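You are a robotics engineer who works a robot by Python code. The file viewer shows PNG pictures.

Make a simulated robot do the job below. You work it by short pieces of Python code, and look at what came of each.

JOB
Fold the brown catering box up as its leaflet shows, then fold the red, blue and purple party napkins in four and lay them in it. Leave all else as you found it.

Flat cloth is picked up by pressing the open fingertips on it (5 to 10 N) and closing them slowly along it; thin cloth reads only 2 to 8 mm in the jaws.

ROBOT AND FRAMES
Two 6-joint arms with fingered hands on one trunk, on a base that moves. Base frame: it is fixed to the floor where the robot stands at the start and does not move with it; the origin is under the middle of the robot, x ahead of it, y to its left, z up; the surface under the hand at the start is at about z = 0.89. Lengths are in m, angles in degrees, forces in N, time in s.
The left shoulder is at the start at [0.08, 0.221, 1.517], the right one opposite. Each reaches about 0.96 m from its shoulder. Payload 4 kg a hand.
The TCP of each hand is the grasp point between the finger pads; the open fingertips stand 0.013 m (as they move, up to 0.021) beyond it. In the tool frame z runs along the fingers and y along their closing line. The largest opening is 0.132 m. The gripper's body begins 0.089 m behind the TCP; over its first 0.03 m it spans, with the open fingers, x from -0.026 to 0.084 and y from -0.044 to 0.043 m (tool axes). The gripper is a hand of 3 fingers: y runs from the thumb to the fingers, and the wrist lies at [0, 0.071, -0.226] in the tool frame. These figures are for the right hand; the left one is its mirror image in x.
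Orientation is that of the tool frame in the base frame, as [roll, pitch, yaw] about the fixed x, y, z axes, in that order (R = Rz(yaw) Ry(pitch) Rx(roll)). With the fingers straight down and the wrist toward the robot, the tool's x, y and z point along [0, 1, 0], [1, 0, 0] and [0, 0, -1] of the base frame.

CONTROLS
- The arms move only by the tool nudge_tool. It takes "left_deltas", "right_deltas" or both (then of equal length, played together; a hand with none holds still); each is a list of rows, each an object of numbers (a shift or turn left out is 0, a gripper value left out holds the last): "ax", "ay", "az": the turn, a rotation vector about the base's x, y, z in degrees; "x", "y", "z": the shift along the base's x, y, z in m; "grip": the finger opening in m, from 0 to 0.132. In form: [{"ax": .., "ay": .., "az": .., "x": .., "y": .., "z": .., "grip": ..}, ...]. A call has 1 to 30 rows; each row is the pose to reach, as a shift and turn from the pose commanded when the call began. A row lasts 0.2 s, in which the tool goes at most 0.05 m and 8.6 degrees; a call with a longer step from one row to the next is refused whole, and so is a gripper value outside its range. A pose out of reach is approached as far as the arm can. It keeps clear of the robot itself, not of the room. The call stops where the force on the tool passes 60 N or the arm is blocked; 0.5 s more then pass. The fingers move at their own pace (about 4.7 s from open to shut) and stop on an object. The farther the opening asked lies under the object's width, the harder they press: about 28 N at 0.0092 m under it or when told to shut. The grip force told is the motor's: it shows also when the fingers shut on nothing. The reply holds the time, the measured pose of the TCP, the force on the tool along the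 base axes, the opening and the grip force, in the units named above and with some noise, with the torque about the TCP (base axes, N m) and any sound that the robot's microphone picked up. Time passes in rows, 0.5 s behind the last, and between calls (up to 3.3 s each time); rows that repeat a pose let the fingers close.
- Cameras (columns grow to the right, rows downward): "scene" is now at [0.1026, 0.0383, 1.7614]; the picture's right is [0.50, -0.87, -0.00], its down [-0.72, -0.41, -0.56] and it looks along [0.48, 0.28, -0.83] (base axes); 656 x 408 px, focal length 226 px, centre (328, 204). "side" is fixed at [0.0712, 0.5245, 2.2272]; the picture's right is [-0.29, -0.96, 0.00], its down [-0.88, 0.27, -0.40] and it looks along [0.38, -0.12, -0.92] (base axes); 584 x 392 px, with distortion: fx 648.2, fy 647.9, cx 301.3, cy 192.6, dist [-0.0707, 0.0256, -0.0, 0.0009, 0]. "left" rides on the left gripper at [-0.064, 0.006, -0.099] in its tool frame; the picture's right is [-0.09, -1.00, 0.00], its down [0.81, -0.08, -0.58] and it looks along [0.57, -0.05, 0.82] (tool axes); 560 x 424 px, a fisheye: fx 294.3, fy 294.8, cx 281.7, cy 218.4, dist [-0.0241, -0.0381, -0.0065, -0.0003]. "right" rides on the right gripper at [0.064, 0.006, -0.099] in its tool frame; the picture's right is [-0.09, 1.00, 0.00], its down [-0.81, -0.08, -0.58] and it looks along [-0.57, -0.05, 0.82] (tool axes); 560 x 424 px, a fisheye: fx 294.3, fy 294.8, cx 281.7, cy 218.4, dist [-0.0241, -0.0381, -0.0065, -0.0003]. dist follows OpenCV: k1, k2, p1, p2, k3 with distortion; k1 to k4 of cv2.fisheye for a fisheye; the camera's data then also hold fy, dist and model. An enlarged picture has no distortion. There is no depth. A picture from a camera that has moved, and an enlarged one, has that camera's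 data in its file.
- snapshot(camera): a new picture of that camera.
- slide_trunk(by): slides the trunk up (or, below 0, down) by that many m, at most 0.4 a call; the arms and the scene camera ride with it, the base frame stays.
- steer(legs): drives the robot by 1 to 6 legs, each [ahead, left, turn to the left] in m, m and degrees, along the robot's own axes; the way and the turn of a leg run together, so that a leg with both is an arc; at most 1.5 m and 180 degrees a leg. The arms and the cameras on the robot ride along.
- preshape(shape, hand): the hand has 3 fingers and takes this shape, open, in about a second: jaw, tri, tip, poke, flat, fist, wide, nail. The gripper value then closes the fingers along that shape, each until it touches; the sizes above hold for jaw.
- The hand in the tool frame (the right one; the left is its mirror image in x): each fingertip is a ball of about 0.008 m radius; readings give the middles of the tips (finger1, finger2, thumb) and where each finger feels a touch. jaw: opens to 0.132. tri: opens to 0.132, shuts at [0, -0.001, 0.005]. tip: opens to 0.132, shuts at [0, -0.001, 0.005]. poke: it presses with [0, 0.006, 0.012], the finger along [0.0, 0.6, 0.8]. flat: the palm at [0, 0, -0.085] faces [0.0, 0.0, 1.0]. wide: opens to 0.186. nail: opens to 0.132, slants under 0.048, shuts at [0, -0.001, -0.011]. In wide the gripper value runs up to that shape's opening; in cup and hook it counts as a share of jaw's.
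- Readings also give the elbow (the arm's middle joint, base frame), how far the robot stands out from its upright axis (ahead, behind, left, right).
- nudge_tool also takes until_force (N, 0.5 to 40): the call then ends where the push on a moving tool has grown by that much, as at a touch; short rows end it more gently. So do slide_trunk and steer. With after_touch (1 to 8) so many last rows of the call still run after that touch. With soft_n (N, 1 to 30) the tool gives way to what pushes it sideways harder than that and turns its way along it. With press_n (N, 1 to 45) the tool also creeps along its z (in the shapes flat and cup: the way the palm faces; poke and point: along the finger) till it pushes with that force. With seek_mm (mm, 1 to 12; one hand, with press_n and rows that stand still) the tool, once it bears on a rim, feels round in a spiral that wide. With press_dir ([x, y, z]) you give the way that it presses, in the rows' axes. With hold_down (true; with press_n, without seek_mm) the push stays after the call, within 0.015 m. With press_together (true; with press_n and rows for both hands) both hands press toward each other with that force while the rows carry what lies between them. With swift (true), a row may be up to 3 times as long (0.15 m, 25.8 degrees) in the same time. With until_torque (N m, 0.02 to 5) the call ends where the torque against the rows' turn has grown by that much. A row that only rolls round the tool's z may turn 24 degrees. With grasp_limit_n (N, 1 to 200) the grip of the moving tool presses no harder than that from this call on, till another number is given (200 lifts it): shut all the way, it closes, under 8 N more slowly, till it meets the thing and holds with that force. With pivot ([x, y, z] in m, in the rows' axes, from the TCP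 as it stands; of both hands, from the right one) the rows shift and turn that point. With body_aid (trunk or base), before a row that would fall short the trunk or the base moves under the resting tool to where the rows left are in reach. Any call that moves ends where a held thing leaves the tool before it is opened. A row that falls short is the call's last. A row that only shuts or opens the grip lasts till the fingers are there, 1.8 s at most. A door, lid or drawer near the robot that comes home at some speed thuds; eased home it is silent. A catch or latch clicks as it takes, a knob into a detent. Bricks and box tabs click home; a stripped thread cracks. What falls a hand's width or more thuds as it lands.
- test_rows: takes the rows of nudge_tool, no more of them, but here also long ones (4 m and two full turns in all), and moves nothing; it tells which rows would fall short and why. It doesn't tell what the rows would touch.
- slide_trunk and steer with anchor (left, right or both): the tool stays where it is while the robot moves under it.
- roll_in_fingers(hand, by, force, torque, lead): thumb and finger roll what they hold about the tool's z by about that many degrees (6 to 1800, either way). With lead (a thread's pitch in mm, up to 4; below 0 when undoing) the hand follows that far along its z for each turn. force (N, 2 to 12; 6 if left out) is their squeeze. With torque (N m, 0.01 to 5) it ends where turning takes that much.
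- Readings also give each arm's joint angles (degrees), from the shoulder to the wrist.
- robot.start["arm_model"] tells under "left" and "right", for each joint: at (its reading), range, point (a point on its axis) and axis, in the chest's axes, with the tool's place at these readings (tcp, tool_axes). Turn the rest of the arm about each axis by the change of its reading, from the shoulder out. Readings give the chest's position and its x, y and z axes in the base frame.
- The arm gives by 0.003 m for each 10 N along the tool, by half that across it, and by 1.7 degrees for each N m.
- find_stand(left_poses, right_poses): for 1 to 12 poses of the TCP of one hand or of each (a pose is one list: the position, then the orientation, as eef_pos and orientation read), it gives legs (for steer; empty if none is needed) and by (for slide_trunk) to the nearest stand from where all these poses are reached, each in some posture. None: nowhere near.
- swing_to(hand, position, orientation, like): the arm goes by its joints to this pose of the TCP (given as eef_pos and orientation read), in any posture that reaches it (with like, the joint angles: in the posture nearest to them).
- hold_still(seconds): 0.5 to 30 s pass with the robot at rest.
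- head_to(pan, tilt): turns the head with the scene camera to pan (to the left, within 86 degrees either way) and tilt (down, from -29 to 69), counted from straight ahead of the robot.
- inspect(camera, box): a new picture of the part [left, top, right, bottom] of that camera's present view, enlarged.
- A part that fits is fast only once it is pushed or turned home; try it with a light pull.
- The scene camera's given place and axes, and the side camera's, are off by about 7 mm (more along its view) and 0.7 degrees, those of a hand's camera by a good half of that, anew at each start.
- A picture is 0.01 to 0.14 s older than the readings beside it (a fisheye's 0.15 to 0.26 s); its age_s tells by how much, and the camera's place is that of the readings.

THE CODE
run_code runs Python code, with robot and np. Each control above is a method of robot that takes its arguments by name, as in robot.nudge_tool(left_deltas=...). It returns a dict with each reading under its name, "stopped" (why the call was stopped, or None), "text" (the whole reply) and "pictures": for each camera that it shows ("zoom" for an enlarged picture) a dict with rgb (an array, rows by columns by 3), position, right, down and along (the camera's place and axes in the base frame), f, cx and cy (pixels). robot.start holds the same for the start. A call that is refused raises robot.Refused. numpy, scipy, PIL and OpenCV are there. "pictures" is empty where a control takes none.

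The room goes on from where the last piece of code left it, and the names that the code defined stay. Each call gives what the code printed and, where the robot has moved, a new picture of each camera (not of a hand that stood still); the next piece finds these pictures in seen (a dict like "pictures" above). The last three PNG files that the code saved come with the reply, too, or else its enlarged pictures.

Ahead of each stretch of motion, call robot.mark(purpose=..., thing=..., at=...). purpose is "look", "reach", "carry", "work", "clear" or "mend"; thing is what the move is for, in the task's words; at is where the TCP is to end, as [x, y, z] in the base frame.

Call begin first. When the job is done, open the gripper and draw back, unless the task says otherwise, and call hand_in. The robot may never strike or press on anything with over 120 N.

Request:
begin()

```text
The code runs in /workdir/runs/start0.
clock: 0.0
left_eef_pos: [0.7281, 0.2208, 0.988]
left_orientation: [151.5, 0.0, 90.0]
left_ft_force: [0.0, 0.0, 0.0]
left_moment: [0.0, 0.0, 0.0]
left_opening: 0.1319
left_grasp_force: 0.1
left_shape: jaw
left_fingertips: [[-0.013, 0.0742, 0.0058], [0.0122, 0.0738, 0.0056], [0.0006, -0.0747, 0.0042]]
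left_joint angles: [0.0, 36.6, 0.0, 57.2, -0.1, -105.0, 0.0]
left_elbow: [0.334, 0.221, 1.238]
right_eef_pos: [0.6631, -0.1608, 0.9863]
right_orientation: [-179.9, 0.0, 90.0]
right_ft_force: [0.0, 0.0, 0.0]
right_moment: [0.0, 0.0, 0.0]
right_opening: 0.1319
right_grasp_force: 0.1
right_shape: jaw
right_fingertips: [[0.0118, 0.0738, 0.0045], [-0.0112, 0.0738, 0.0055], [0.0001, -0.0755, 0.0034]]
right_joint angles: [-5.3, 55.3, 0.0, 20.7, 3.8, -115.7, 5.7]
right_elbow: [0.408, -0.191, 1.334]
trunk travel left (down, up): [-0.769, 0.071]
robot x, y, heading: [0.0033, 0.0012, 0.2]
stands out: [0.81, 0.29, 0.29, 0.3]
chest position: [0.0059, 0.0003, 1.5167]
chest axes: [[1.0, 0.0, -0.0039], [0.0, 1.0, -0.0002], [0.0039, 0.0002, 1.0]]
head pan, tilt: [30.0, 55.7]
at 0 s; pictures: scene, right, left, side
```

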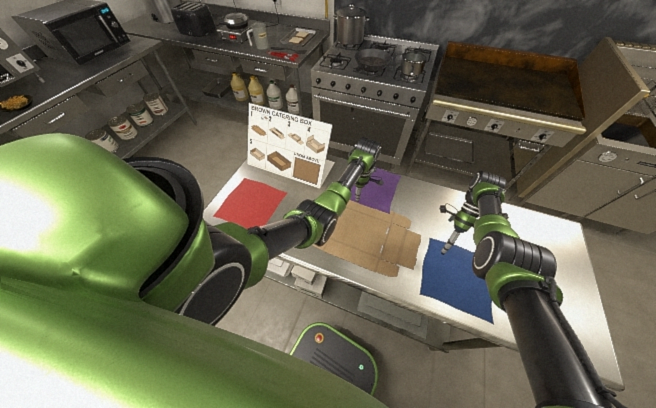

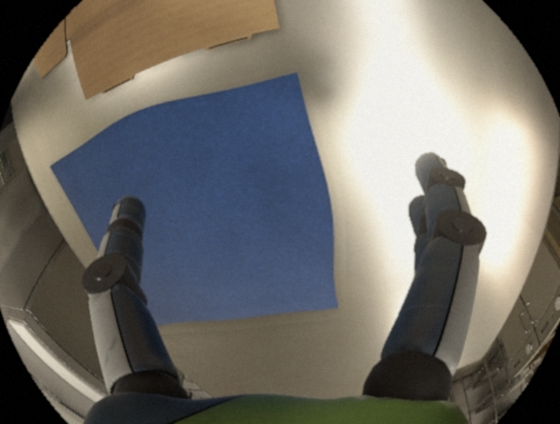

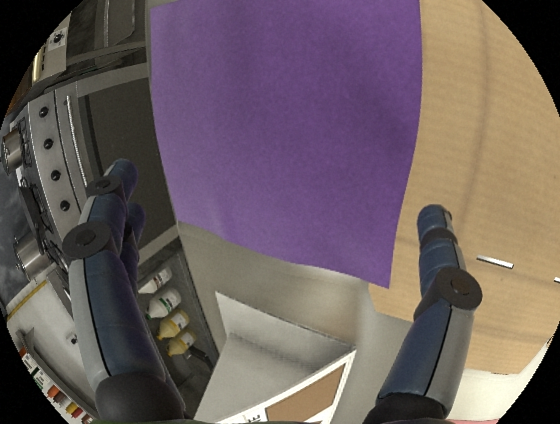

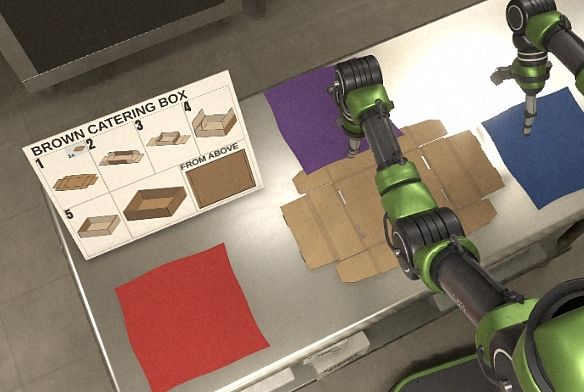

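```python
from PIL import Image
print(robot.start.keys())
print(robot.start['arm_model'])
r=robot.inspect(camera='side',box=[15,60,275,270])
print(r['text']); p=r['pictures']['zoom']; print(p['rgb'].shape,{k:v for k,v in p.items() if k!='rgb'})
Image.fromarray(p['rgb']).save('a.png')
r=robot.inspect(camera='scene',box=[238,98,343,193])
Image.fromarray(r['pictures']['zoom']['rgb']).save('b.png')
r=robot.inspect(camera='side',box=[260,90,520,300])
Image.fromarray(r['pictures']['zoom']['rgb']).save('c.png')
```

```text
dict_keys(['stopped', 'text', 'clock', 'left_eef_pos', 'left_orientation', 'left_ft_force', 'left_moment', 'left_opening', 'left_grasp_force', 'left_shape', 'left_fingertips', 'left_joint angles', 'left_elbow', 'right_eef_pos', 'right_orientation', 'right_ft_force', 'right_moment', 'right_opening', 'right_grasp_force', 'right_shape', 'right_fingertips', 'right_joint angles', 'right_elbow', 'trunk travel left (down, up)', 'robot x, y, heading', 'stands out', 'chest position', 'chest axes', 'head pan, tilt', 'pictures', 'arm_model'])
{'left': {'at': [-0.04, 36.58, 0.0, 57.17, -0.05, -104.99, 0.01], 'range': [[-107.0, 107.0], [-66.0, 124.0], [0.0, 0.0], [2.0, 147.0], [-164.0, 164.0], [-115.0, 115.0], [-172.0, 172.0]], 'point': [[0.0737, 0.2205, 0.1041], [0.0741, 0.2205, 0.0005], [0.1415, 0.2205, -0.0896], [0.3291, 0.2204, -0.277], [0.4409, 0.2203, -0.3073], [0.6729, 0.2202, -0.2912], [0.6596, 0.2202, -0.3599]], 'axis': [[-0.0039, -0.0002, 1.0], [-0.0007, -1.0, -0.0002], [0.0, 0.0, 0.0], [-0.0007, -1.0, -0.0002], [-0.9976, 0.0007, -0.0693], [-0.0007, -1.0, -0.0011], [0.1911, -0.0012, 0.9816]], 'slides': [False, False, False, False, False, False, False], 'tcp': [0.7204, 0.2204, -0.5228], 'tool_axes': [[0.0005, 1.0, 0.0012], [0.8748, -0.001, 0.4846], [0.4846, 0.0008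, -0.8748]]}, 'right': {'at': [-5.25, 55.26, 0.0, 20.72, 3.76, -115.75, 5.67], 'range': [[-107.0, 107.0], [-66.0, 124.0], [0.0, 0.0], [2.0, 147.0], [-164.0, 164.0], [-115.0, 115.0], [-172.0, 172.0]], 'point': [[0.0737, -0.2211, 0.104], [0.0741, -0.2211, 0.0004], [0.1664, -0.2127, -0.0634], [0.4032, -0.1909, -0.1808], [0.5, -0.182, -0.2437], [0.725, -0.1613, -0.2992], [0.6802, -0.1613, -0.353]], 'axis': [[0.0039, 0.0002, -1.0], [0.0916, -0.9958, 0.0002], [0.0, 0.0, 0.0], [0.0916, -0.9958, 0.0002], [0.9671, 0.0889, -0.2384], [0.0758, -0.9951, -0.0635], [-0.6388, 0.0004, -0.7694]], 'slides': [False, False, False, False, False, False, False], 'tcp': [0.6554, -0.1612, -0.5252], 'tool_axes': [[0.0003, 1.0, 0.0003], [1.0, -0.0003, 0.0052], [0.0052, 0.0003, -1.0]]}}
1.83 times; it has an f, cx and cy of its own
(391, 584, 3) {'position': array([0.0712, 0.5245, 2.2272]), 'right': array([-0.2946, -0.9556,  0.    ]), 'down': array([-0.8752,  0.2698, -0.4015]), 'along': array([ 0.3837, -0.1183, -0.9159]), 'f': 1188.2, 'cx': 569.0, 'cy': 247.2, 'age_s': 0.071}
at 0 s; pictures: a.png, b.png, c.png
```

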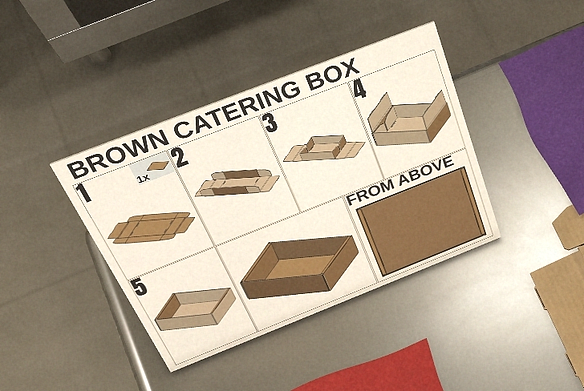

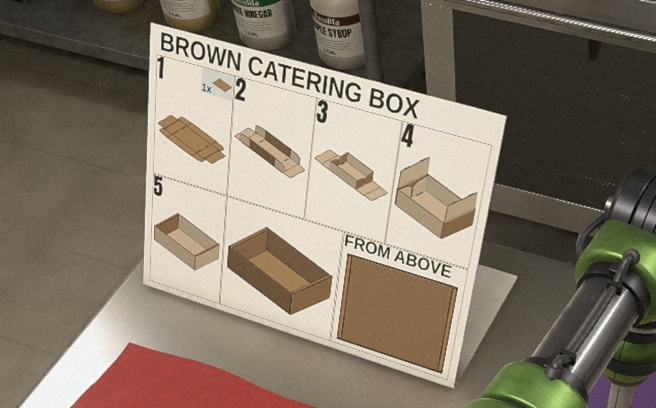

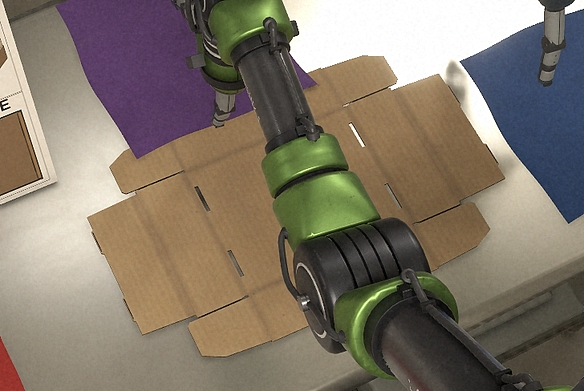

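```python
def Z(cam,box,fn=None):
    r=robot.inspect(camera=cam,box=box); p=r['pictures']['zoom']
    if fn: Image.fromarray(p['rgb']).save(fn)
    return p
Z('side',[45,135,155,205],'a.png')
Z('side',[140,100,250,170],'b.png')
Z('side',[65,160,200,250],'c.png')
```

```text
at 0 s; pictures: a.png, b.png, c.png
```

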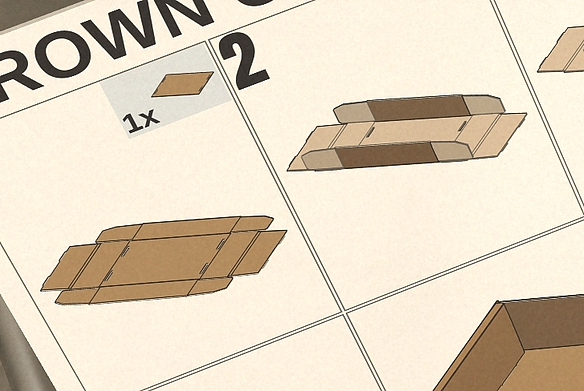

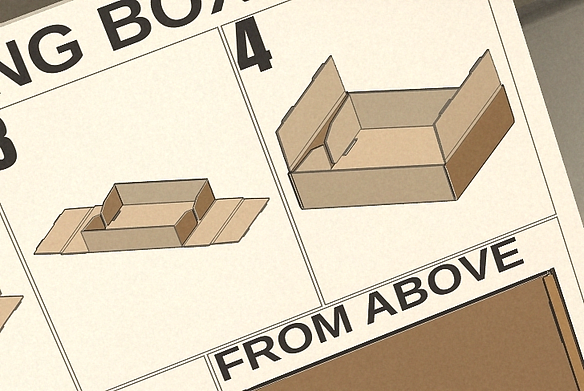

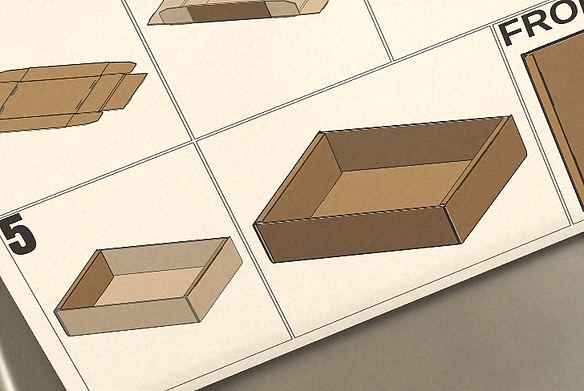

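```python
import cv2
from scipy.spatial.transform import Rotation as Rot
np.set_printoptions(precision=4,suppress=True,linewidth=160)
def proj(p,P):
    P=np.asarray(P,float); d=P-np.array(p['position'])
    x=d@np.array(p['right']); y=d@np.array(p['down']); z=d@np.array(p['along'])
    zz=np.where(z>1e-4,z,1e-4)
    a=x/zz; b=y/zz
    f=p['f']; fy=p.get('fy',f); D=p.get('dist')
    if D is not None:
        if 'fish' in str(p.get('model')):
            r=np.hypot(x,y)+1e-12; th=np.arctan2(r,z)
            td=th*(1+D[0]*th**2+D[1]*th**4+D[2]*th**6+D[3]*th**8)
            a=x/r*td; b=y/r*td
            a=np.where(th<1.3,a,1e3)
        else:
            r2=a*a+b*b; k=1+D[0]*r2+D[1]*r2**2+D[4]*r2**3
            a,b=a*k+2*D[2]*a*b+D[3]*(r2+2*a*a), b*k+D[2]*(r2+2*b*b)+2*D[3]*a*b
    return np.stack([f*a+p['cx'],fy*b+p['cy']],-1)
def ray(p,uv):
    f=p['f']; fy=p.get('fy',f); D=p.get('dist')
    K=np.array([[f,0,p['cx']],[0,fy,p['cy']],[0,0,1.]])
    q=np.array(uv,float).reshape(1,1,2)
    if D is None: a=[(uv[0]-p['cx'])/f,(uv[1]-p['cy'])/fy]
    elif 'fish' in str(p.get('model')): a=cv2.fisheye.undistortPoints(q,K,np.array(D,float)).ravel()
    else: a=cv2.undistortPoints(q,K,np.array(D,float)).ravel()
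    d=a[0]*np.array(p['right'])+a[1]*np.array(p['down'])+np.array(p['along'])
    return np.array(p['position']),d/np.linalg.norm(d)
def hit(p,uv,z=0.89):
    o,d=ray(p,uv); return o+d*(z-o[2])/d[2]
def ortho(p,xr,yr,z=0.89,s=1500,grid=0.05,fn=None):
    # image up=+x, left=+y
    H=int((xr[1]-xr[0])*s); W=int((yr[1]-yr[0])*s)
    X=xr[1]-np.arange(H)/s; Y=yr[1]-np.arange(W)/s
    P=np.stack([X[:,None]+0*Y[None],Y[None]+0*X[:,None],np.full((H,W),z)],-1)
    uv=proj(p,P).astype(np.float32)
    im=cv2.remap(p['rgb'],uv[...,0],uv[...,1],cv2.INTER_CUBIC)
    if grid:
        ov=im.copy()
        for x in np.arange(np.ceil(xr[0]/grid)*grid,xr[1],grid):
            v=int(round((xr[1]-x)*s)); cv2.line(ov,(0,v),(W,v),(0,255,255),1); cv2.putText(im,'%.2f'%x,(2,v-2),0,0.4,(0,255,0),1); cv2.putText(ov,'%.2f'%x,(2,v-2),0,0.4,(0,255,0),1)
        for y in np.arange(np.ceil(yr[0]/grid)*grid,yr[1],grid):
            u=int(round((yr[1]-y)*s)); cv2.line(ov,(u,0),(u,H),(0,255,255),1); cv2.putText(im,'%.2f'%y,(u+2,12),0,0.4,(0,255,0),1); cv2.putText(ov,'%.2f'%y,(u+2,12),0,0.4,(0,255,0),1)
        im=cv2.addWeighted(im,0.75,ov,0.25,0)
    if fn: Image.fromarray(im).save(fn)
    return im
S0=robot.start['pictures']
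for k,p in S0.items(): print(k,{a:b for a,b in p.items() if a!='rgb'})
ortho(S0['side'],(0.25,1.0),(-0.4,0.9),s=900,fn='a.png')
ortho(S0['scene'],(0.25,1.0),(-0.7,0.9),s=750,fn='b.png')
pz=Z('side',[260,90,520,300])
ortho(pz,(0.38,0.78),(-0.08,0.48),s=2000,fn='c.png')
```

```text
scene {'position': array([0.1026, 0.0383, 1.7614]), 'right': array([ 0.5001, -0.866 , -0.0018]), 'down': array([-0.718 , -0.4135, -0.56  ]), 'along': array([ 0.4842,  0.2813, -0.8285]), 'f': 226.2, 'cx': 328.0, 'cy': 204.0, 'age_s': 0.076}
right {'position': array([ 0.6682, -0.0977,  1.0842]), 'right': array([ 0.9957, -0.0927, -0.0039]), 'down': array([-0.0735, -0.814 ,  0.5762]), 'along': array([-0.0566, -0.5734, -0.8173]), 'f': 294.3, 'cx': 281.7, 'cy': 218.4, 'fy': 294.8, 'dist': array([-0.0241, -0.0381, -0.0065, -0.0003]), 'model': 'fisheye', 'age_s': 0.192}
left {'position': array([0.6865, 0.1555, 1.0775]), 'right': array([-0.8754, -0.0926, -0.4746]), 'down': array([-0.3407,  0.8146,  0.4695]), 'along': array([ 0.3431,  0.5726, -0.7446]), 'f': 294.3, 'cx': 281.7, 'cy': 218.4, 'fy': 294.8, 'dist': array([-0.0241, -0.0381, -0.0065, -0.0003]), 'model': 'fisheye', 'age_s': 0.199}
side {'position': array([0.0712, 0.5245, 2.2272]), 'right': array([-0.2946, -0.9556,  0.    ]), 'down': array([-0.8752,  0.2698, -0.4015]), 'along': array([ 0.3837, -0.1183, -0.9159]), 'f': 648.2, 'cx': 301.3, 'cy': 192.6, 'fy': 647.9, 'dist': array([-0.0707,  0.0256, -0.    ,  0.0009,  0.    ]), 'model': 'radial', 'age_s': 0.071}
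at 0 s; pictures: a.png, b.png, c.png
```

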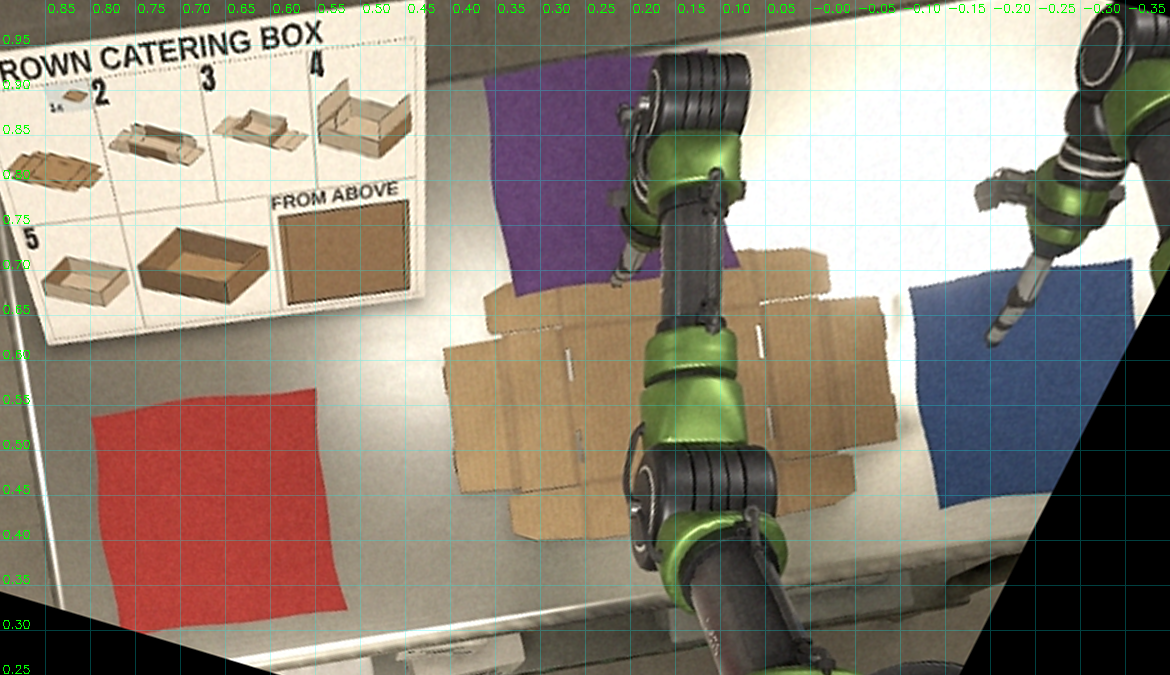

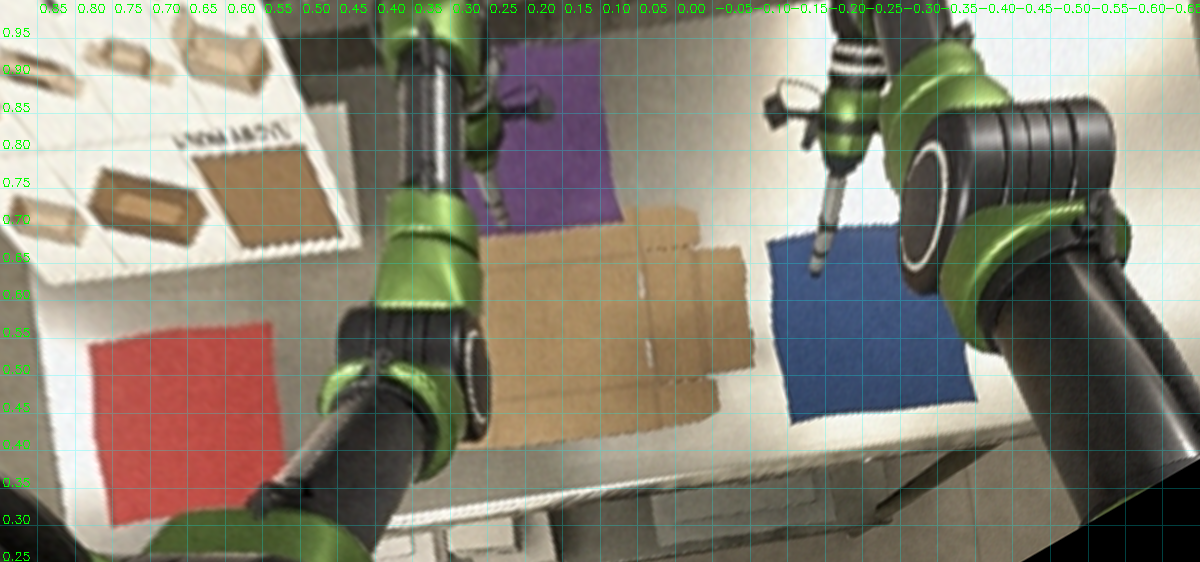

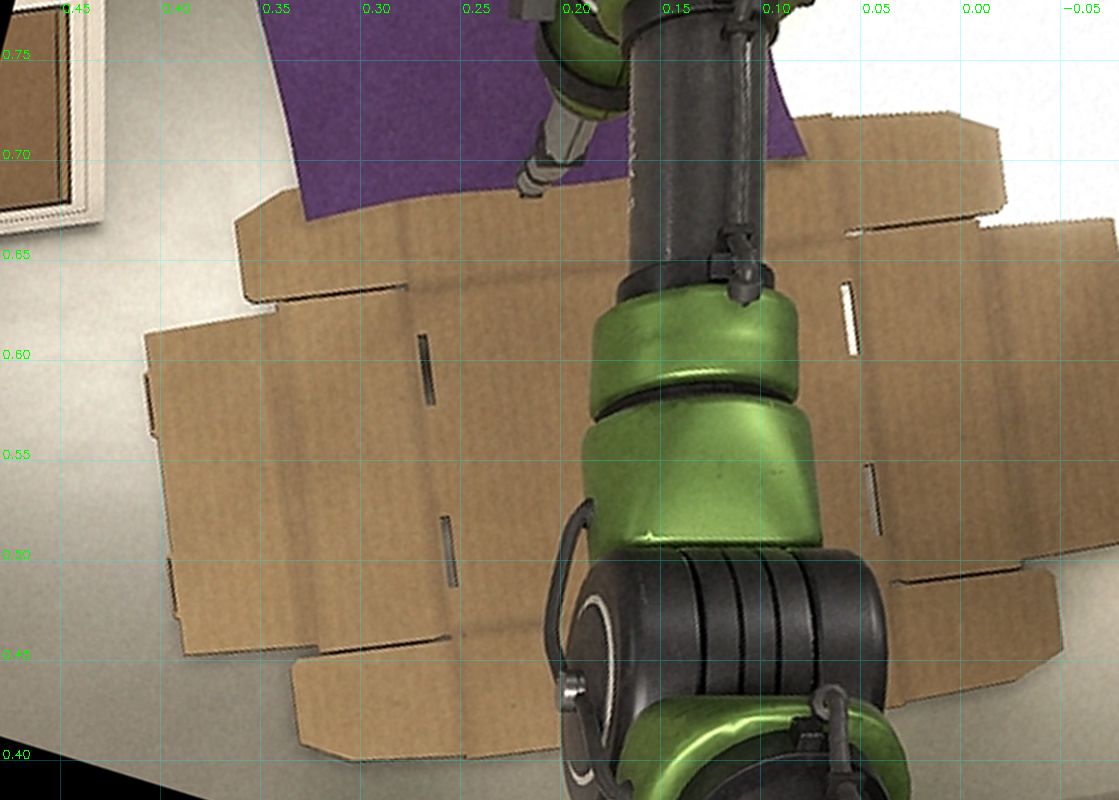

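```python
pA=Z('side',[272,190,372,290],'a.png')
pB=Z('side',[410,110,510,240],'b.png')
pC=Z('scene',[330,190,430,285],'c.png')
```

```text
at 0 s; pictures: a.png, b.png, c.png
```

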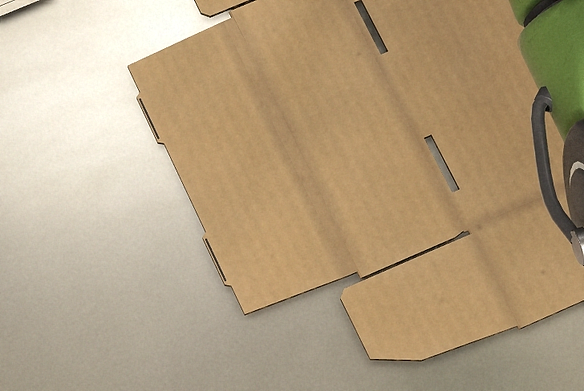

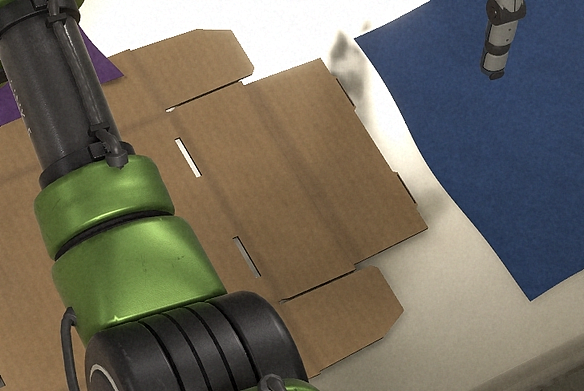

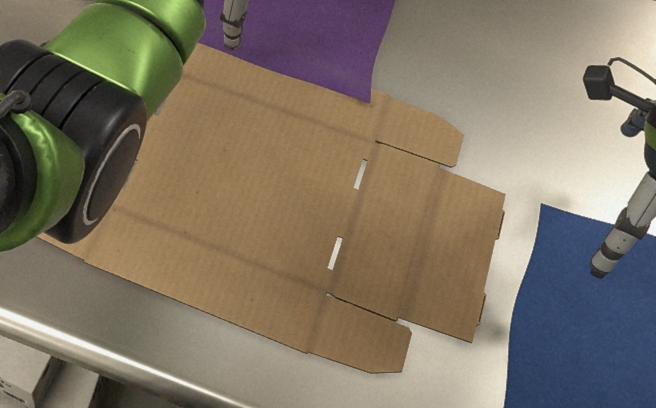

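```python
pD=Z('right',[20,0,300,150],'a.png')
pE=Z('left',[340,200,560,400],'b.png')
pF=Z('side',[280,130,380,215],'c.png')
```

```text
at 0 s; pictures: a.png, b.png, c.png
```

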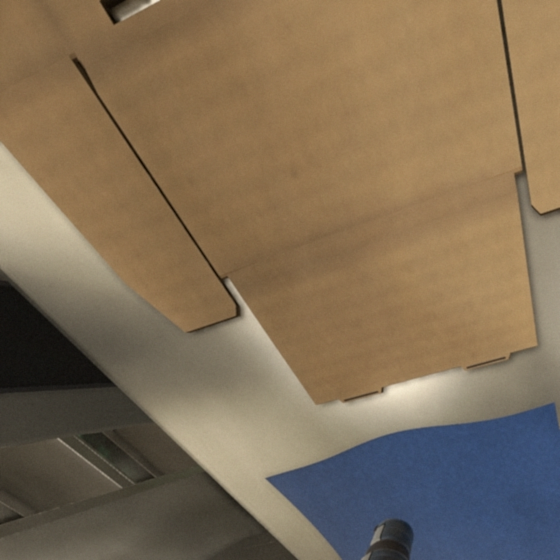

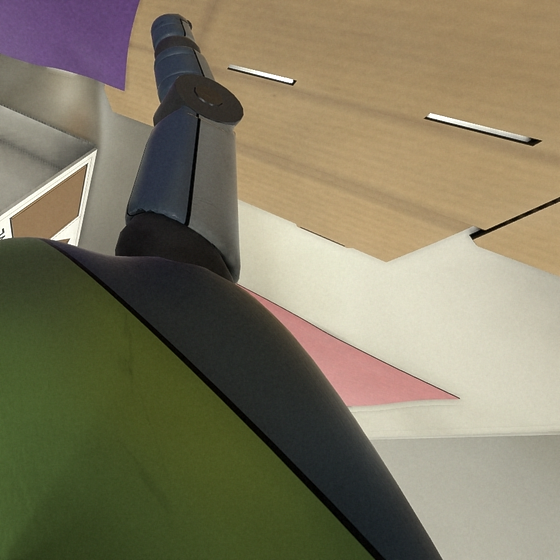

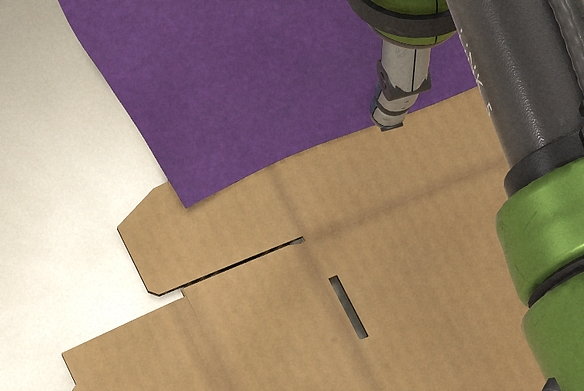

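```python
from scipy.optimize import least_squares
AM=robot.start['arm_model']
ST={'r':robot.start}
def RPY(o): return Rot.from_euler('xyz',o,degrees=True).as_matrix()
def toRPY(R): return Rot.from_matrix(R).as_euler('xyz',degrees=True)
def rv(ax,deg):
    ax=np.array(ax,float); return Rot.from_rotvec(ax/np.linalg.norm(ax)*np.radians(deg)).as_matrix()
def rodr(a,t):
    K=np.array([[0,-a[2],a[1]],[a[2],0,-a[0]],[-a[1],a[0],0]]); return np.eye(3)+np.sin(t)*K+(1-np.cos(t))*K@K
def chest():
    r=ST['r']; return np.array(r['chest position']),np.array(r['chest axes']).T
def fk(h,q,ch=None,allp=False):
    m=AM[h]; R=np.eye(3); t=np.zeros(3); pts=[]; axs=[]
    for i in range(7):
        p=np.array(m['point'][i]); a=np.array(m['axis'][i]); pts.append(R@p+t); axs.append(R@a)
        if i==2: continue
        Ri=rodr(a/np.linalg.norm(a),np.radians(q[i]-m['at'][i]))
        t=R@(p-Ri@p)+t; R=R@Ri
    c,C=ch if ch is not None else chest()
    P=C@(R@np.array(m['tcp'])+t)+c; RR=C@R@np.array(m['tool_axes']).T
    if allp: return P,RR,np.array([C@p+c for p in pts]),np.array([C@a for a in axs])
    return P,RR
IDX=[0,1,3,4,5,6]
def ik(h,P,R,q0,ch=None,it=60):
    q=np.array(q0,float); lo,hi=np.array(AM[h]['range']).T
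    for k in range(it):
        p,r,pts,axs=fk(h,q,ch,True)
        e=np.r_[P-p,0.3*Rot.from_matrix(R@r.T).as_rotvec()]
        if np.linalg.norm(e)<1e-4: break
        J=np.array([np.r_[np.cross(axs[i],p-pts[i]),0.3*axs[i]] for i in IDX]).T
        dq=np.degrees(np.linalg.solve(J.T@J+1e-4*np.eye(6),J.T@e))
        dq*=min(1,20/np.abs(dq).max())
        q[IDX]+=dq; q=np.clip(q,lo,hi)
    return q,np.linalg.norm(e)
def margin(h,q):
    lo,hi=np.array(AM[h]['range']).T; return np.minimum(q-lo,hi-q)[IDX].min()
for h in ['left','right']:
    P,R=fk(h,robot.start[h+'_joint angles']); print(P,toRPY(R),robot.start[h+'_eef_pos'])
def down(az,tilt=0):
    # z down, tool y toward azimuth az (deg); tilt>0: the fingers' side (y) lower, wrist leans toward +y
    y=np.array([np.cos(np.radians(az)),np.sin(np.radians(az)),0]); z=np.array([0,0,-1.]); x=np.cross(y,z)
    return np.c_[x,y,z]@rv([1,0,0],tilt)
print(down(0,10))
for h,P in [('right',[0.42,0.14,0.9]),('right',[0.56,0.14,0.9]),('right',[0.72,0.08,0.9]),('left',[0.42,0.14,0.9]),('left',[0.56,0.2,0.9]),('left',[0.72,0.2,0.9])]:
    print(h,P)
    for sg in (1,-1):
        q=np.array(robot.start[h+'_joint angles'],float); out=[]
        for az in range(0,sg*211,sg*30):
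            q,e=ik(h,np.array(P),down(az),q); out.append('%d:%s(%.0f|%.0f %.0f %.0f)'%(az,'ok' if e<1e-3 else 'NO',margin(h,q),q[4],q[5],q[6]))
        print('  ',' '.join(out))
```

```text
[0.7245 0.2212 0.9915] [151.199   -0.1047  90.005 ] [0.7281, 0.2208, 0.988]
[ 0.6596 -0.1603  0.9892] [179.8594  -0.0308  89.9969] [0.6631, -0.1608, 0.9863]
[[ 0.      0.9848 -0.1736]
 [ 1.      0.      0.    ]
 [ 0.     -0.1736 -0.9848]]
right [0.42, 0.14, 0.9]
   0:ok(2|27 -113 45) 30:NO(0|11 -115 17) 60:NO(0|-9 -115 -13) 90:ok(1|-26 -114 -42) 120:ok(13|-37 -102 -69) 150:ok(29|-40 -86 -93) 180:ok(46|-34 -69 -121) 210:ok(16|-15 -55 -156)
   0:ok(2|27 -113 45) -30:ok(14|38 -101 71) -60:ok(31|40 -84 96) -90:ok(48|32 -67 124) -120:ok(11|12 -54 161) -150:NO(0|-15 -56 172) -180:NO(0|-33 -69 172) -210:NO(0|-41 -78 172)
right [0.56, 0.14, 0.9]
   0:NO(11|20 -104 32) 30:NO(5|4 -110 6) 60:NO(7|-13 -108 -20) 90:NO(17|-28 -98 -45) 120:NO(15|-39 -80 -65) 150:ok(40|-41 -70 -95) 180:ok(45|-31 -55 -127) 210:ok(3|-7 -46 -169)
   0:NO(11|20 -104 32) -30:NO(20|33 -91 55) -60:ok(27|41 -76 78) -90:ok(47|38 -63 109) -120:ok(27|22 -49 145) -150:NO(0|-7 -46 172) -180:NO(0|-32 -53 172) -210:NO(0|-44 -61 172)
right [0.72, 0.08, 0.9]
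   0:NO(6|13 -109 22) 30:NO(3|-2 -112 -4) 60:NO(9|-18 -106 -30) 90:NO(20|-30 -93 -56) 120:NO(20|-38 -75 -79) 150:NO(20|-38 -54 -104) 180:NO(20|-24 -36 -139) 210:NO(0|5 -30 -172)
   0:NO(6|13 -109 22) -30:NO(17|27 -98 48) -60:NO(20|36 -81 72) -90:NO(20|39 -61 95) -120:NO(20|31 -41 125) -150:NO(0|5 -30 172) -180:NO(0|-23 -39 172) -210:NO(0|-43 -44 172)
left [0.42, 0.14, 0.9]
   0:NO(0|10 -115 15) 30:NO(0|27 -115 46) 60:ok(5|38 -110 71) 90:ok(23|40 -92 94) 120:ok(42|34 -72 119) 150:ok(17|16 -56 155) 180:NO(0|-13 -56 172) 210:NO(0|-32 -74 172)
   0:NO(0|10 -115 15) -30:NO(0|-12 -115 -19) -60:NO(0|-29 -115 -49) -90:ok(7|-38 -108 -74) -120:ok(25|-40 -90 -96) -150:ok(41|-33 -70 -122) -180:ok(13|-13 -55 -159) -210:NO(0|16 -58 -172)
left [0.56, 0.2, 0.9]
   0:NO(0|2 -115 3) 30:NO(0|20 -115 33) 60:ok(7|34 -108 60) 90:ok(22|40 -93 85) 120:ok(39|37 -76 110) 150:ok(30|23 -59 142) 180:NO(0|-2 -53 172) 210:NO(0|-26 -63 172)
   0:NO(0|2 -115 3) -30:NO(0|-18 -115 -28) -60:ok(5|-32 -110 -56) -90:ok(19|-39 -96 -81) -120:ok(36|-38 -79 -106) -150:ok(36|-26 -62 -136) -180:NO(0|-2 -53 -172) -210:NO(0|23 -61 -172)
left [0.72, 0.2, 0.9]
   0:NO(4|1 -111 2) 30:NO(9|17 -106 28) 60:NO(20|31 -94 52) 90:NO(20|40 -77 74) 120:ok(10|46 -53 91) 150:NO(0|26 -45 -172) 180:NO(0|-2 -39 -172) 210:ok(37|-31 -47 -129)
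   0:NO(4|1 -111 2) -30:NO(8|-15 -107 -24) -60:NO(19|-29 -96 -49) -90:NO(20|-39 -79 -71) -120:NO(6|-47 -54 -86) -150:NO(0|-34 -41 172) -180:NO(0|-2 -39 172) -210:ok(38|28 -45 134)
at 0 s; pictures: none, as the robot has not moved
```

```python
def tri(obs):
    A=np.zeros((3,3)); b=np.zeros(3)
    for p,uv in obs:
        o,d=ray(p,uv); M=np.eye(3)-np.outer(d,d); A+=M; b+=M@o
    return np.linalg.solve(A,b)
z=0.893
for n,o in {'RIF':[(pB,(320,58)),(pC,(505,194)),(pD,(538,346))],'RIN':[(pB,(428,227)),(pC,(472,342)),(pD,(316,404))],
 'blueFL':[(pB,(355,37)),(pC,(541,204)),(pD,(555,403))],'blueNL':[(pB,(530,301)),(pD,(265,478))],
 'slotRF':[(pB,(187.7,157.7)),(pC,(360,175))],'slotRN':[(pB,(247,257)),(pC,(335,253))],
 'slotLN':[(pA,(441.5,163.5)),(pE,(483,129))],'slotLF':[(pF,(349,307.5)),(pE,(262,75))],
 'LIF':[(pA,(128,66))],'LIN':[(pA,(245,314)),(pE,(387,262))],'purpleNL':[(pF,(186,208)),(pE,(125,91))],
 'notchNL':[(pA,(469,233))],'notchFL':[(pF,(303,239))],'notchFR':[(pB,(166,109)),(pC,(376,142))],'notchNR':[(pB,(281,300)),(pC,(326,294)),(pD,(73,57))],
 'wallNL':[(pA,(519,328))],'wallFR':[(pB,(131,50)),(pC,(388,91))],'wallNR':[(pC,(308,353))]}.items():
    print(n,[hit(p,uv,z)[:2] for p,uv in o], tri(o) if len(o)>1 else '')
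for uv in [(378,370),(372,355),(350,335),(325,322),(305,328)]: print('base',[hit(S0['scene'],uv,zz)[:2] for zz in (0.2,0.3)])
```

```text
RIF [array([ 0.6696, -0.0752]), array([ 0.6691, -0.0886]), array([ 0.6672, -0.0896])] [ 0.6718 -0.0863  0.8841]
RIN [array([ 0.5108, -0.0957]), array([ 0.5097, -0.1071]), array([ 0.5149, -0.1066])] [ 0.5123 -0.1049  0.8865]
blueFL [array([ 0.679 , -0.1091]), array([ 0.6761, -0.1224]), array([ 0.6757, -0.1209])] [ 0.6802 -0.1198  0.8844]
blueNL [array([ 0.4331, -0.143 ]), array([ 0.4428, -0.1524])] [ 0.4352 -0.1511  0.8847]
slotRF [array([0.6188, 0.0564]), array([0.6174, 0.043 ])] [0.6339 0.044  0.8613]
slotRN [array([0.5282, 0.0444]), array([0.5277, 0.0327])] [0.5398 0.0332 0.8642]
slotLN [array([0.5023, 0.2562]), array([0.5044, 0.2512])] [0.5024 0.2542 0.8901]
slotLF [array([0.5932, 0.2671]), array([0.5942, 0.2631])] [0.5935 0.2657 0.8902]
LIF [array([0.6109, 0.4076])] 
LIN [array([0.4513, 0.3878]), array([0.4534, 0.3813])] [0.4509 0.3862 0.8903]
purpleNL [array([0.6677, 0.327 ]), array([0.6658, 0.3254])] [0.6667 0.3265 0.8927]
notchNL [array([0.4591, 0.2552])] 
notchFL [array([0.6346, 0.277 ])] 
notchFR [array([0.6631, 0.0569]), array([0.6609, 0.0429])] [0.68   0.044  0.8597]
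notchNR [array([0.4883, 0.0335]), array([0.4858, 0.0243]), array([0.4923, 0.018 ])] [0.4887 0.0256 0.8851]
wallNL [array([0.3996, 0.2473])] 
wallFR [array([0.7201, 0.0642]), array([0.7252, 0.0543])] [0.7314 0.0565 0.8782]
wallNR [array([0.4267, 0.0169])] 
base [array([ 0.188 , -0.2307]), array([ 0.1825, -0.2134])]
base [array([ 0.2353, -0.1736]), array([ 0.2268, -0.16  ])]
base [array([ 0.2611, -0.0191]), array([ 0.2509, -0.0154])]
base [array([0.2461, 0.1457]), array([0.2369, 0.1388])]
base [array([0.1573, 0.2345]), array([0.1538, 0.222 ])]
at 0 s; pictures: none, as the robot has not moved
```

```python
def pose(h,r=None):
    r=r or ST['r']; return np.array(r[h+'_eef_pos']),RPY(r[h+'_orientation'])
def tips(h,r=None):
    r=r or ST['r']; P,R=pose(h,r); return np.array(r[h+'_fingertips'])@R.T+P
def drawtips(p,r=None,im=None):
    im=p['rgb'].copy() if im is None else im
    for h in ['left','right']:
        for t in tips(h,r):
            d=(t-p['position'])@p['along']
            if d<0.02: continue
            uv=proj(p,t); cv2.circle(im,(int(round(uv[0])),int(round(uv[1]))),int(round(0.008*p['f']/np.linalg.norm(t-p['position']))),(255,0,0),1)
    return im
def around(cam,P,half,fn=None,src=None):
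    s=src or (seen[cam] if 'seen' in globals() and cam in seen else S0[cam])
    uv=proj(s,P); H,W=s['rgb'].shape[:2]; hw=half; hh=half*H/W
    box=[int(max(0,uv[0]-hw)),int(max(0,uv[1]-hh)),int(min(W,uv[0]+hw)),int(min(H,uv[1]+hh))]
    return Z(cam,box,fn)
ims=[]
for cam in ['side','scene']:
    row=[]
    for h in ['left','right']:
        p=around(cam,tips(h)[2],40,src=S0[cam]); row.append(drawtips(p)[:390,:580]); print(cam,h,proj(p,tips(h)).round(1),p['f'])
    ims.append(np.hstack(row))
Image.fromarray(np.vstack(ims)).save('a.png')
Image.fromarray(np.hstack([drawtips(S0['left']),drawtips(S0['right'])])).save('b.png')
```

```text
side left [[ 210.4 -289.6]
 [ 131.4 -267.3]
 [ 292.9  200.1]] 4721.7
side right [[  55.8 -179.2]
 [ 120.8 -195.3]
 [ 291.   199.6]] 4604.2
scene left [[471.5 -27.6]
 [428.5 -44.2]
 [328.9 208.6]] 1846.0
scene right [[383.5 -51.1]
 [430.8 -29.6]
 [330.7 209.5]] 1846.0
at 0 s; pictures: a.png, b.png
```

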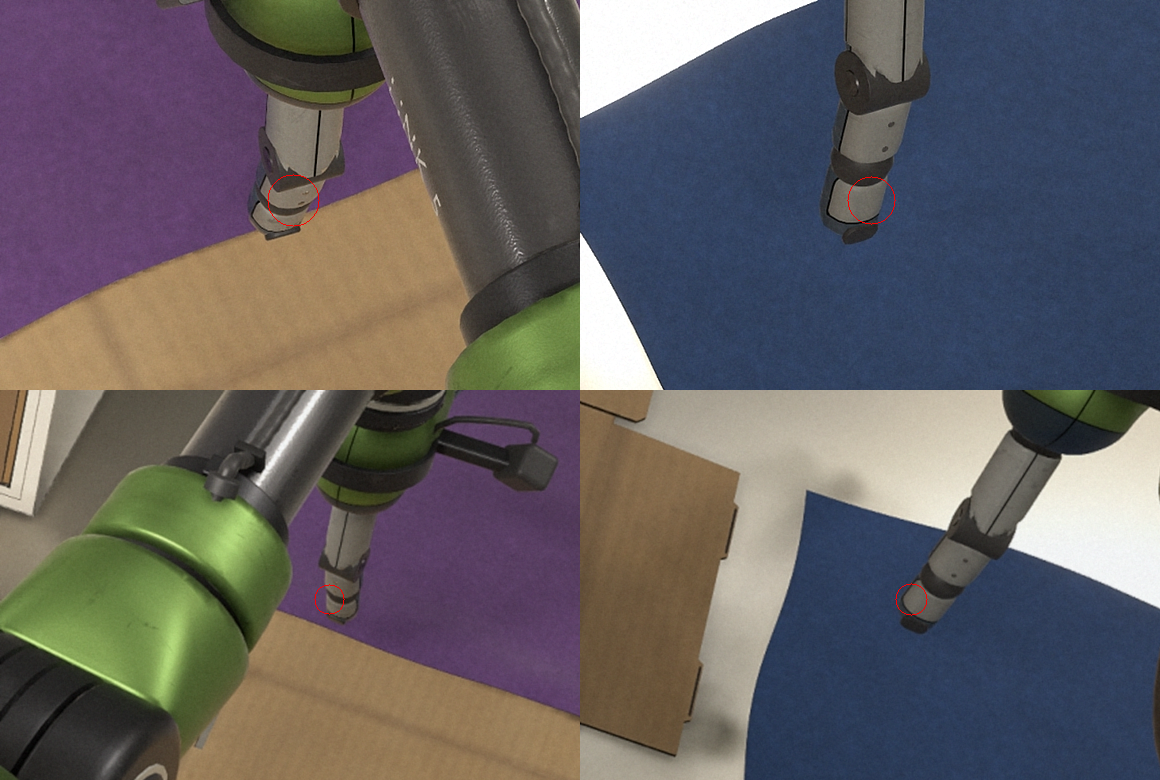

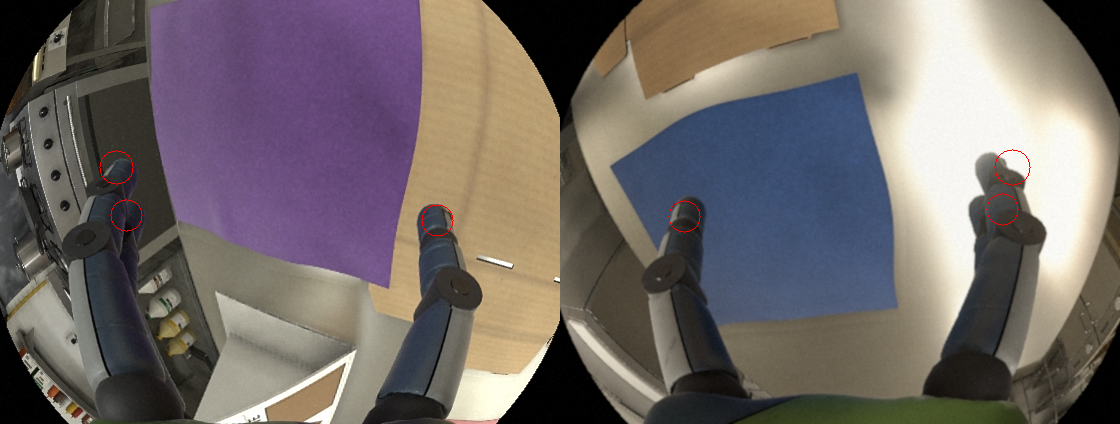

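```python
CAMS=['side','scene','left','right']
CORR={c:np.zeros(6) for c in CAMS}
def fix(p,cam,c=None):
    c=CORR[cam] if c is None else c
    M=np.c_[p['right'],p['down'],p['along']]
    if 'M0' in p: M0=p['M0']
    else: M0=M
    dR=M0@Rot.from_rotvec(c[3:]).as_matrix()@M0.T
    q=dict(p); q['position']=np.array(p['position'])+M0@c[:3]
    M=dR@M; q['right'],q['down'],q['along']=M.T
    return q
for n,p,c in [('pD',pD,'right'),('pE',pE,'left'),('pC',pC,'scene')]: print(n,p['along'],S0[c]['along'],p['f'],p['cx'],p['cy'])
pD['M0']=np.c_[S0['right']['right'],S0['right']['down'],S0['right']['along']]
pE['M0']=np.c_[S0['left']['right'],S0['left']['down'],S0['left']['along']]
zs={(cam,h):around(cam,tips(h)[2],40,src=S0[cam]) for cam in ['side','scene'] for h in ['left','right']}
KNOWN=[('side',zs['side','left'],(275,208),tips('left')[2],0.0015),('side',zs['side','right'],(272,203),tips('right')[2],0.0015),
 ('scene',zs['scene','left'],(341,212),tips('left')[2],0.0015),('scene',zs['scene','right'],(339,212),tips('right')[2],0.0015),
 ('right',S0['right'],(128,213),tips('right')[2],0.001),('right',S0['right'],(431,168),tips('right')[0],0.001),('right',S0['right'],(423,211),tips('right')[1],0.002),
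 ('left',S0['left'],(434,221),tips('left')[2],0.001),('left',S0['left'],(122,174),tips('left')[0],0.001),('left',S0['left'],(131,218),tips('left')[1],0.002)]
FEAT={'RIF':[('side',pB,(320,58)),('scene',pC,(505,194)),('right',pD,(538,346))],'RIN':[('side',pB,(428,227)),('scene',pC,(472,342)),('right',pD,(316,404))],
 'blueFL':[('side',pB,(355,37)),('scene',pC,(541,204)),('right',pD,(555,403))],'blueNL':[('side',pB,(530,301)),('right',pD,(265,478))],
 'slotRF':[('side',pB,(187.7,157.7)),('scene',pC,(360,175))],'slotRN':[('side',pB,(247,257)),('scene',pC,(335,253))],
 'slotLN':[('side',pA,(441.5,163.5)),('left',pE,(483,129))],'slotLF':[('side',pF,(349,307.5)),('left',pE,(262,75))],
 'LIN':[('side',pA,(245,314)),('left',pE,(387,262))],'purpleNL':[('side',pF,(186,208)),('left',pE,(125,91))],
 'notchFR':[('side',pB,(166,109)),('scene',pC,(376,142))],'notchNR':[('side',pB,(281,300)),('scene',pC,(326,294)),('right',pD,(73,57))]}
def resid(p,uv,P):
    o,d=ray(p,uv); v=P-o; return v-d*(v@d)
def bundle(verbose=True):
    names=list(FEAT)
    x0=np.r_[np.concatenate([CORR[c] for c in CAMS]),np.concatenate([tri([(fix(p,c),uv) for c,p,uv in FEAT[n]]) for n in names]),0.89]
    def f(x):
        C={c:x[6*i:6*i+6] for i,c in enumerate(CAMS)}; r=[]
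        for c in CAMS:
            s=1 if c in('side','scene') else 0.6
            r+=list(C[c][:3]/(np.array([0.005,0.005,0.009])*s))+list(C[c][3:]/(np.radians(0.5)*s))
        for c,p,uv,P,s in KNOWN: r+=list(resid(fix(p,c,C[c]),uv,P)/s)
        for i,n in enumerate(names):
            P=x[24+3*i:27+3*i]
            for c,p,uv in FEAT[n]: r+=list(resid(fix(p,c,C[c]),uv,P)/0.0008)
            if not n.startswith('_'): r.append((P[2]-x[-1]-(0 if n.startswith('blue') else 0.002))/0.002)
        return np.array(r)
    s=least_squares(f,x0,loss='soft_l1',x_scale=0.01)
    for i,c in enumerate(CAMS): CORR[c]=s.x[6*i:6*i+6]
    PT={n:s.x[24+3*i:27+3*i] for i,n in enumerate(names)}
    if verbose:
        print('cost',s.cost,'table',s.x[-1])
        for c in CAMS: print(c,CORR[c][:3],np.degrees(CORR[c][3:]))
        for n in names: print(n,PT[n],[round(1000*np.linalg.norm(resid(fix(p,c),uv,PT[n])),1) for c,p,uv in FEAT[n]])
    return PT
PT=bundle()
```

```text
pD [-0.0566 -0.5734 -0.8173] [-0.0566 -0.5734 -0.8173] 251.7 539.6 539.6
pE [ 0.3431  0.5726 -0.7446] [ 0.3431  0.5726 -0.7446] 248.6 26.7 26.7
pC [ 0.4842  0.2813 -0.8285] [ 0.4842  0.2813 -0.8285] 971.6 104.7 60.1
cost 11.920387658323548 table 0.8900967900399345
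side [ 0.0005  0.0008 -0.0031] [ 0.069   0.1824 -0.0254]
scene [-0.0006  0.0007 -0.0036] [ 0.1655 -0.3247 -0.2288]
left [-0.0005 -0.0013 -0.0038] [ 0.1655 -0.1331  0.1567]
right [ 0.0037  0.0011 -0.0113] [-0.0058  0.1409 -0.2082]
RIF [ 0.6711 -0.0834  0.891 ] [np.float64(0.8), np.float64(0.4), np.float64(0.4)]
RIN [ 0.5106 -0.1027  0.8923] [np.float64(0.3), np.float64(0.2), np.float64(0.2)]
blueFL [ 0.6803 -0.1175  0.8896] [np.float64(0.3), np.float64(0.4), np.float64(0.4)]
blueNL [ 0.4327 -0.1515  0.8904] [np.float64(0.2), np.float64(0.2)]
slotRF [0.6191 0.049  0.8912] [np.float64(0.4), np.float64(0.4)]
slotRN [0.528  0.0378 0.8922] [np.float64(0.2), np.float64(0.2)]
slotLN [0.5016 0.2504 0.8922] [np.float64(0.2), np.float64(0.2)]
slotLF [0.5929 0.2616 0.8924] [np.float64(0.2), np.float64(0.2)]
LIN [0.4505 0.3826 0.8922] [np.float64(0.1), np.float64(0.1)]
purpleNL [0.6663 0.3221 0.8949] [np.float64(0.2), np.float64(0.3)]
notchFR [0.6636 0.0493 0.8905] [np.float64(0.5), np.float64(0.6)]
notchNR [0.4867 0.0284 0.8929] [np.float64(1.2), np.float64(1.1), np.float64(0.1)]
at 0 s; pictures: 020_zoom.png, 021_zoom.png, 022_zoom.png
```

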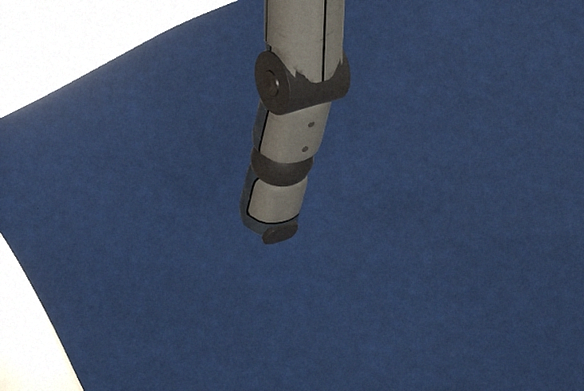

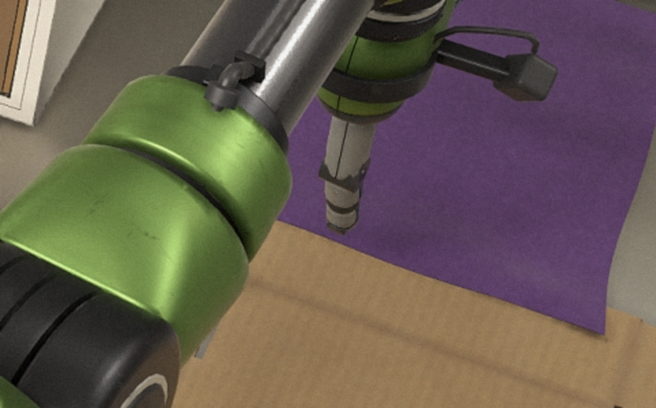

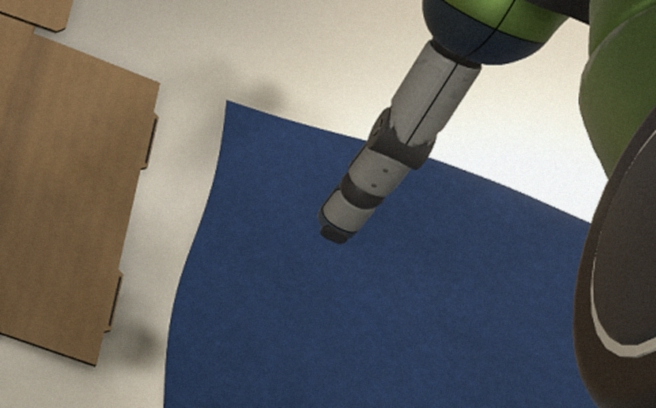

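```python
ZT=0.890
BOX={'c':np.array([0.5604,0.1497,ZT]),'th':7.02}
def B(a,b,z=0.):
    return BOX['c']+rv([0,0,1],BOX['th'])@np.array([a,b,z])
def toB(P): return (np.asarray(P)-BOX['c'])@rv([0,0,1],BOX['th'])
def orthoB(p,ar,br,z=0.002,s=2500,grid=0.02,fn=None):
    H=int((ar[1]-ar[0])*s); W=int((br[1]-br[0])*s)
    X=ar[1]-np.arange(H)/s; Y=br[1]-np.arange(W)/s
    P=np.stack([X[:,None]+0*Y[None],Y[None]+0*X[:,None],np.full((H,W),z)],-1)@rv([0,0,1],BOX['th']).T+BOX['c']
    uv=proj(p,P).astype(np.float32)
    im=cv2.remap(p['rgb'],uv[...,0],uv[...,1],cv2.INTER_CUBIC)
    if grid:
        ov=im.copy()
        for x in np.arange(np.ceil(ar[0]/grid)*grid,ar[1],grid):
            v=int(round((ar[1]-x)*s)); cv2.line(ov,(0,v),(W,v),(0,255,255),1)
            for i_ in (im,ov): cv2.putText(i_,'%.0f'%(x*1000),(2,v-2),0,0.4,(0,160,0),1)
        for y in np.arange(np.ceil(br[0]/grid)*grid,br[1],grid):
            u=int(round((br[1]-y)*s)); cv2.line(ov,(u,0),(u,H),(0,255,255),1)
            for i_ in (im,ov): cv2.putText(i_,'%.0f'%(y*1000),(u+2,12),0,0.4,(0,160,0),1)
        im=cv2.addWeighted(im,0.8,ov,0.2,0)
    if fn: Image.fromarray(im).save(fn)
    return im
for n in PT: print(n,toB(PT[n]))
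orthoB(fix(pA,'side'),(-0.16,0.08),(0.05,0.27),s=4000,fn='a.png')
orthoB(fix(pB,'side'),(-0.16,0.17),(-0.27,-0.05),s=3200,fn='b.png')
orthoB(fix(S0['side'],'side'),(-0.26,0.44),(-0.5,0.72),z=0,s=1000,grid=0.05,fn='c.png')
```

```text
RIF [ 0.0814 -0.2449  0.001 ]
RIN [-0.0803 -0.2444  0.0023]
blueFL [ 0.0863 -0.2798 -0.0004]
blueNL [-0.1635 -0.2834  0.0004]
slotRF [ 0.0459 -0.1071  0.0012]
slotRN [-0.0459 -0.1071  0.0022]
slotLN [-0.046   0.1071  0.0022]
slotLF [0.0459 0.1071 0.0024]
LIN [-0.0806  0.2446  0.0022]
purpleNL [0.1261 0.1582 0.0049]
notchFR [ 0.0901 -0.1123  0.0005]
notchNR [-0.0879 -0.1114  0.0029]
at 0 s; pictures: a.png, b.png, c.png
```

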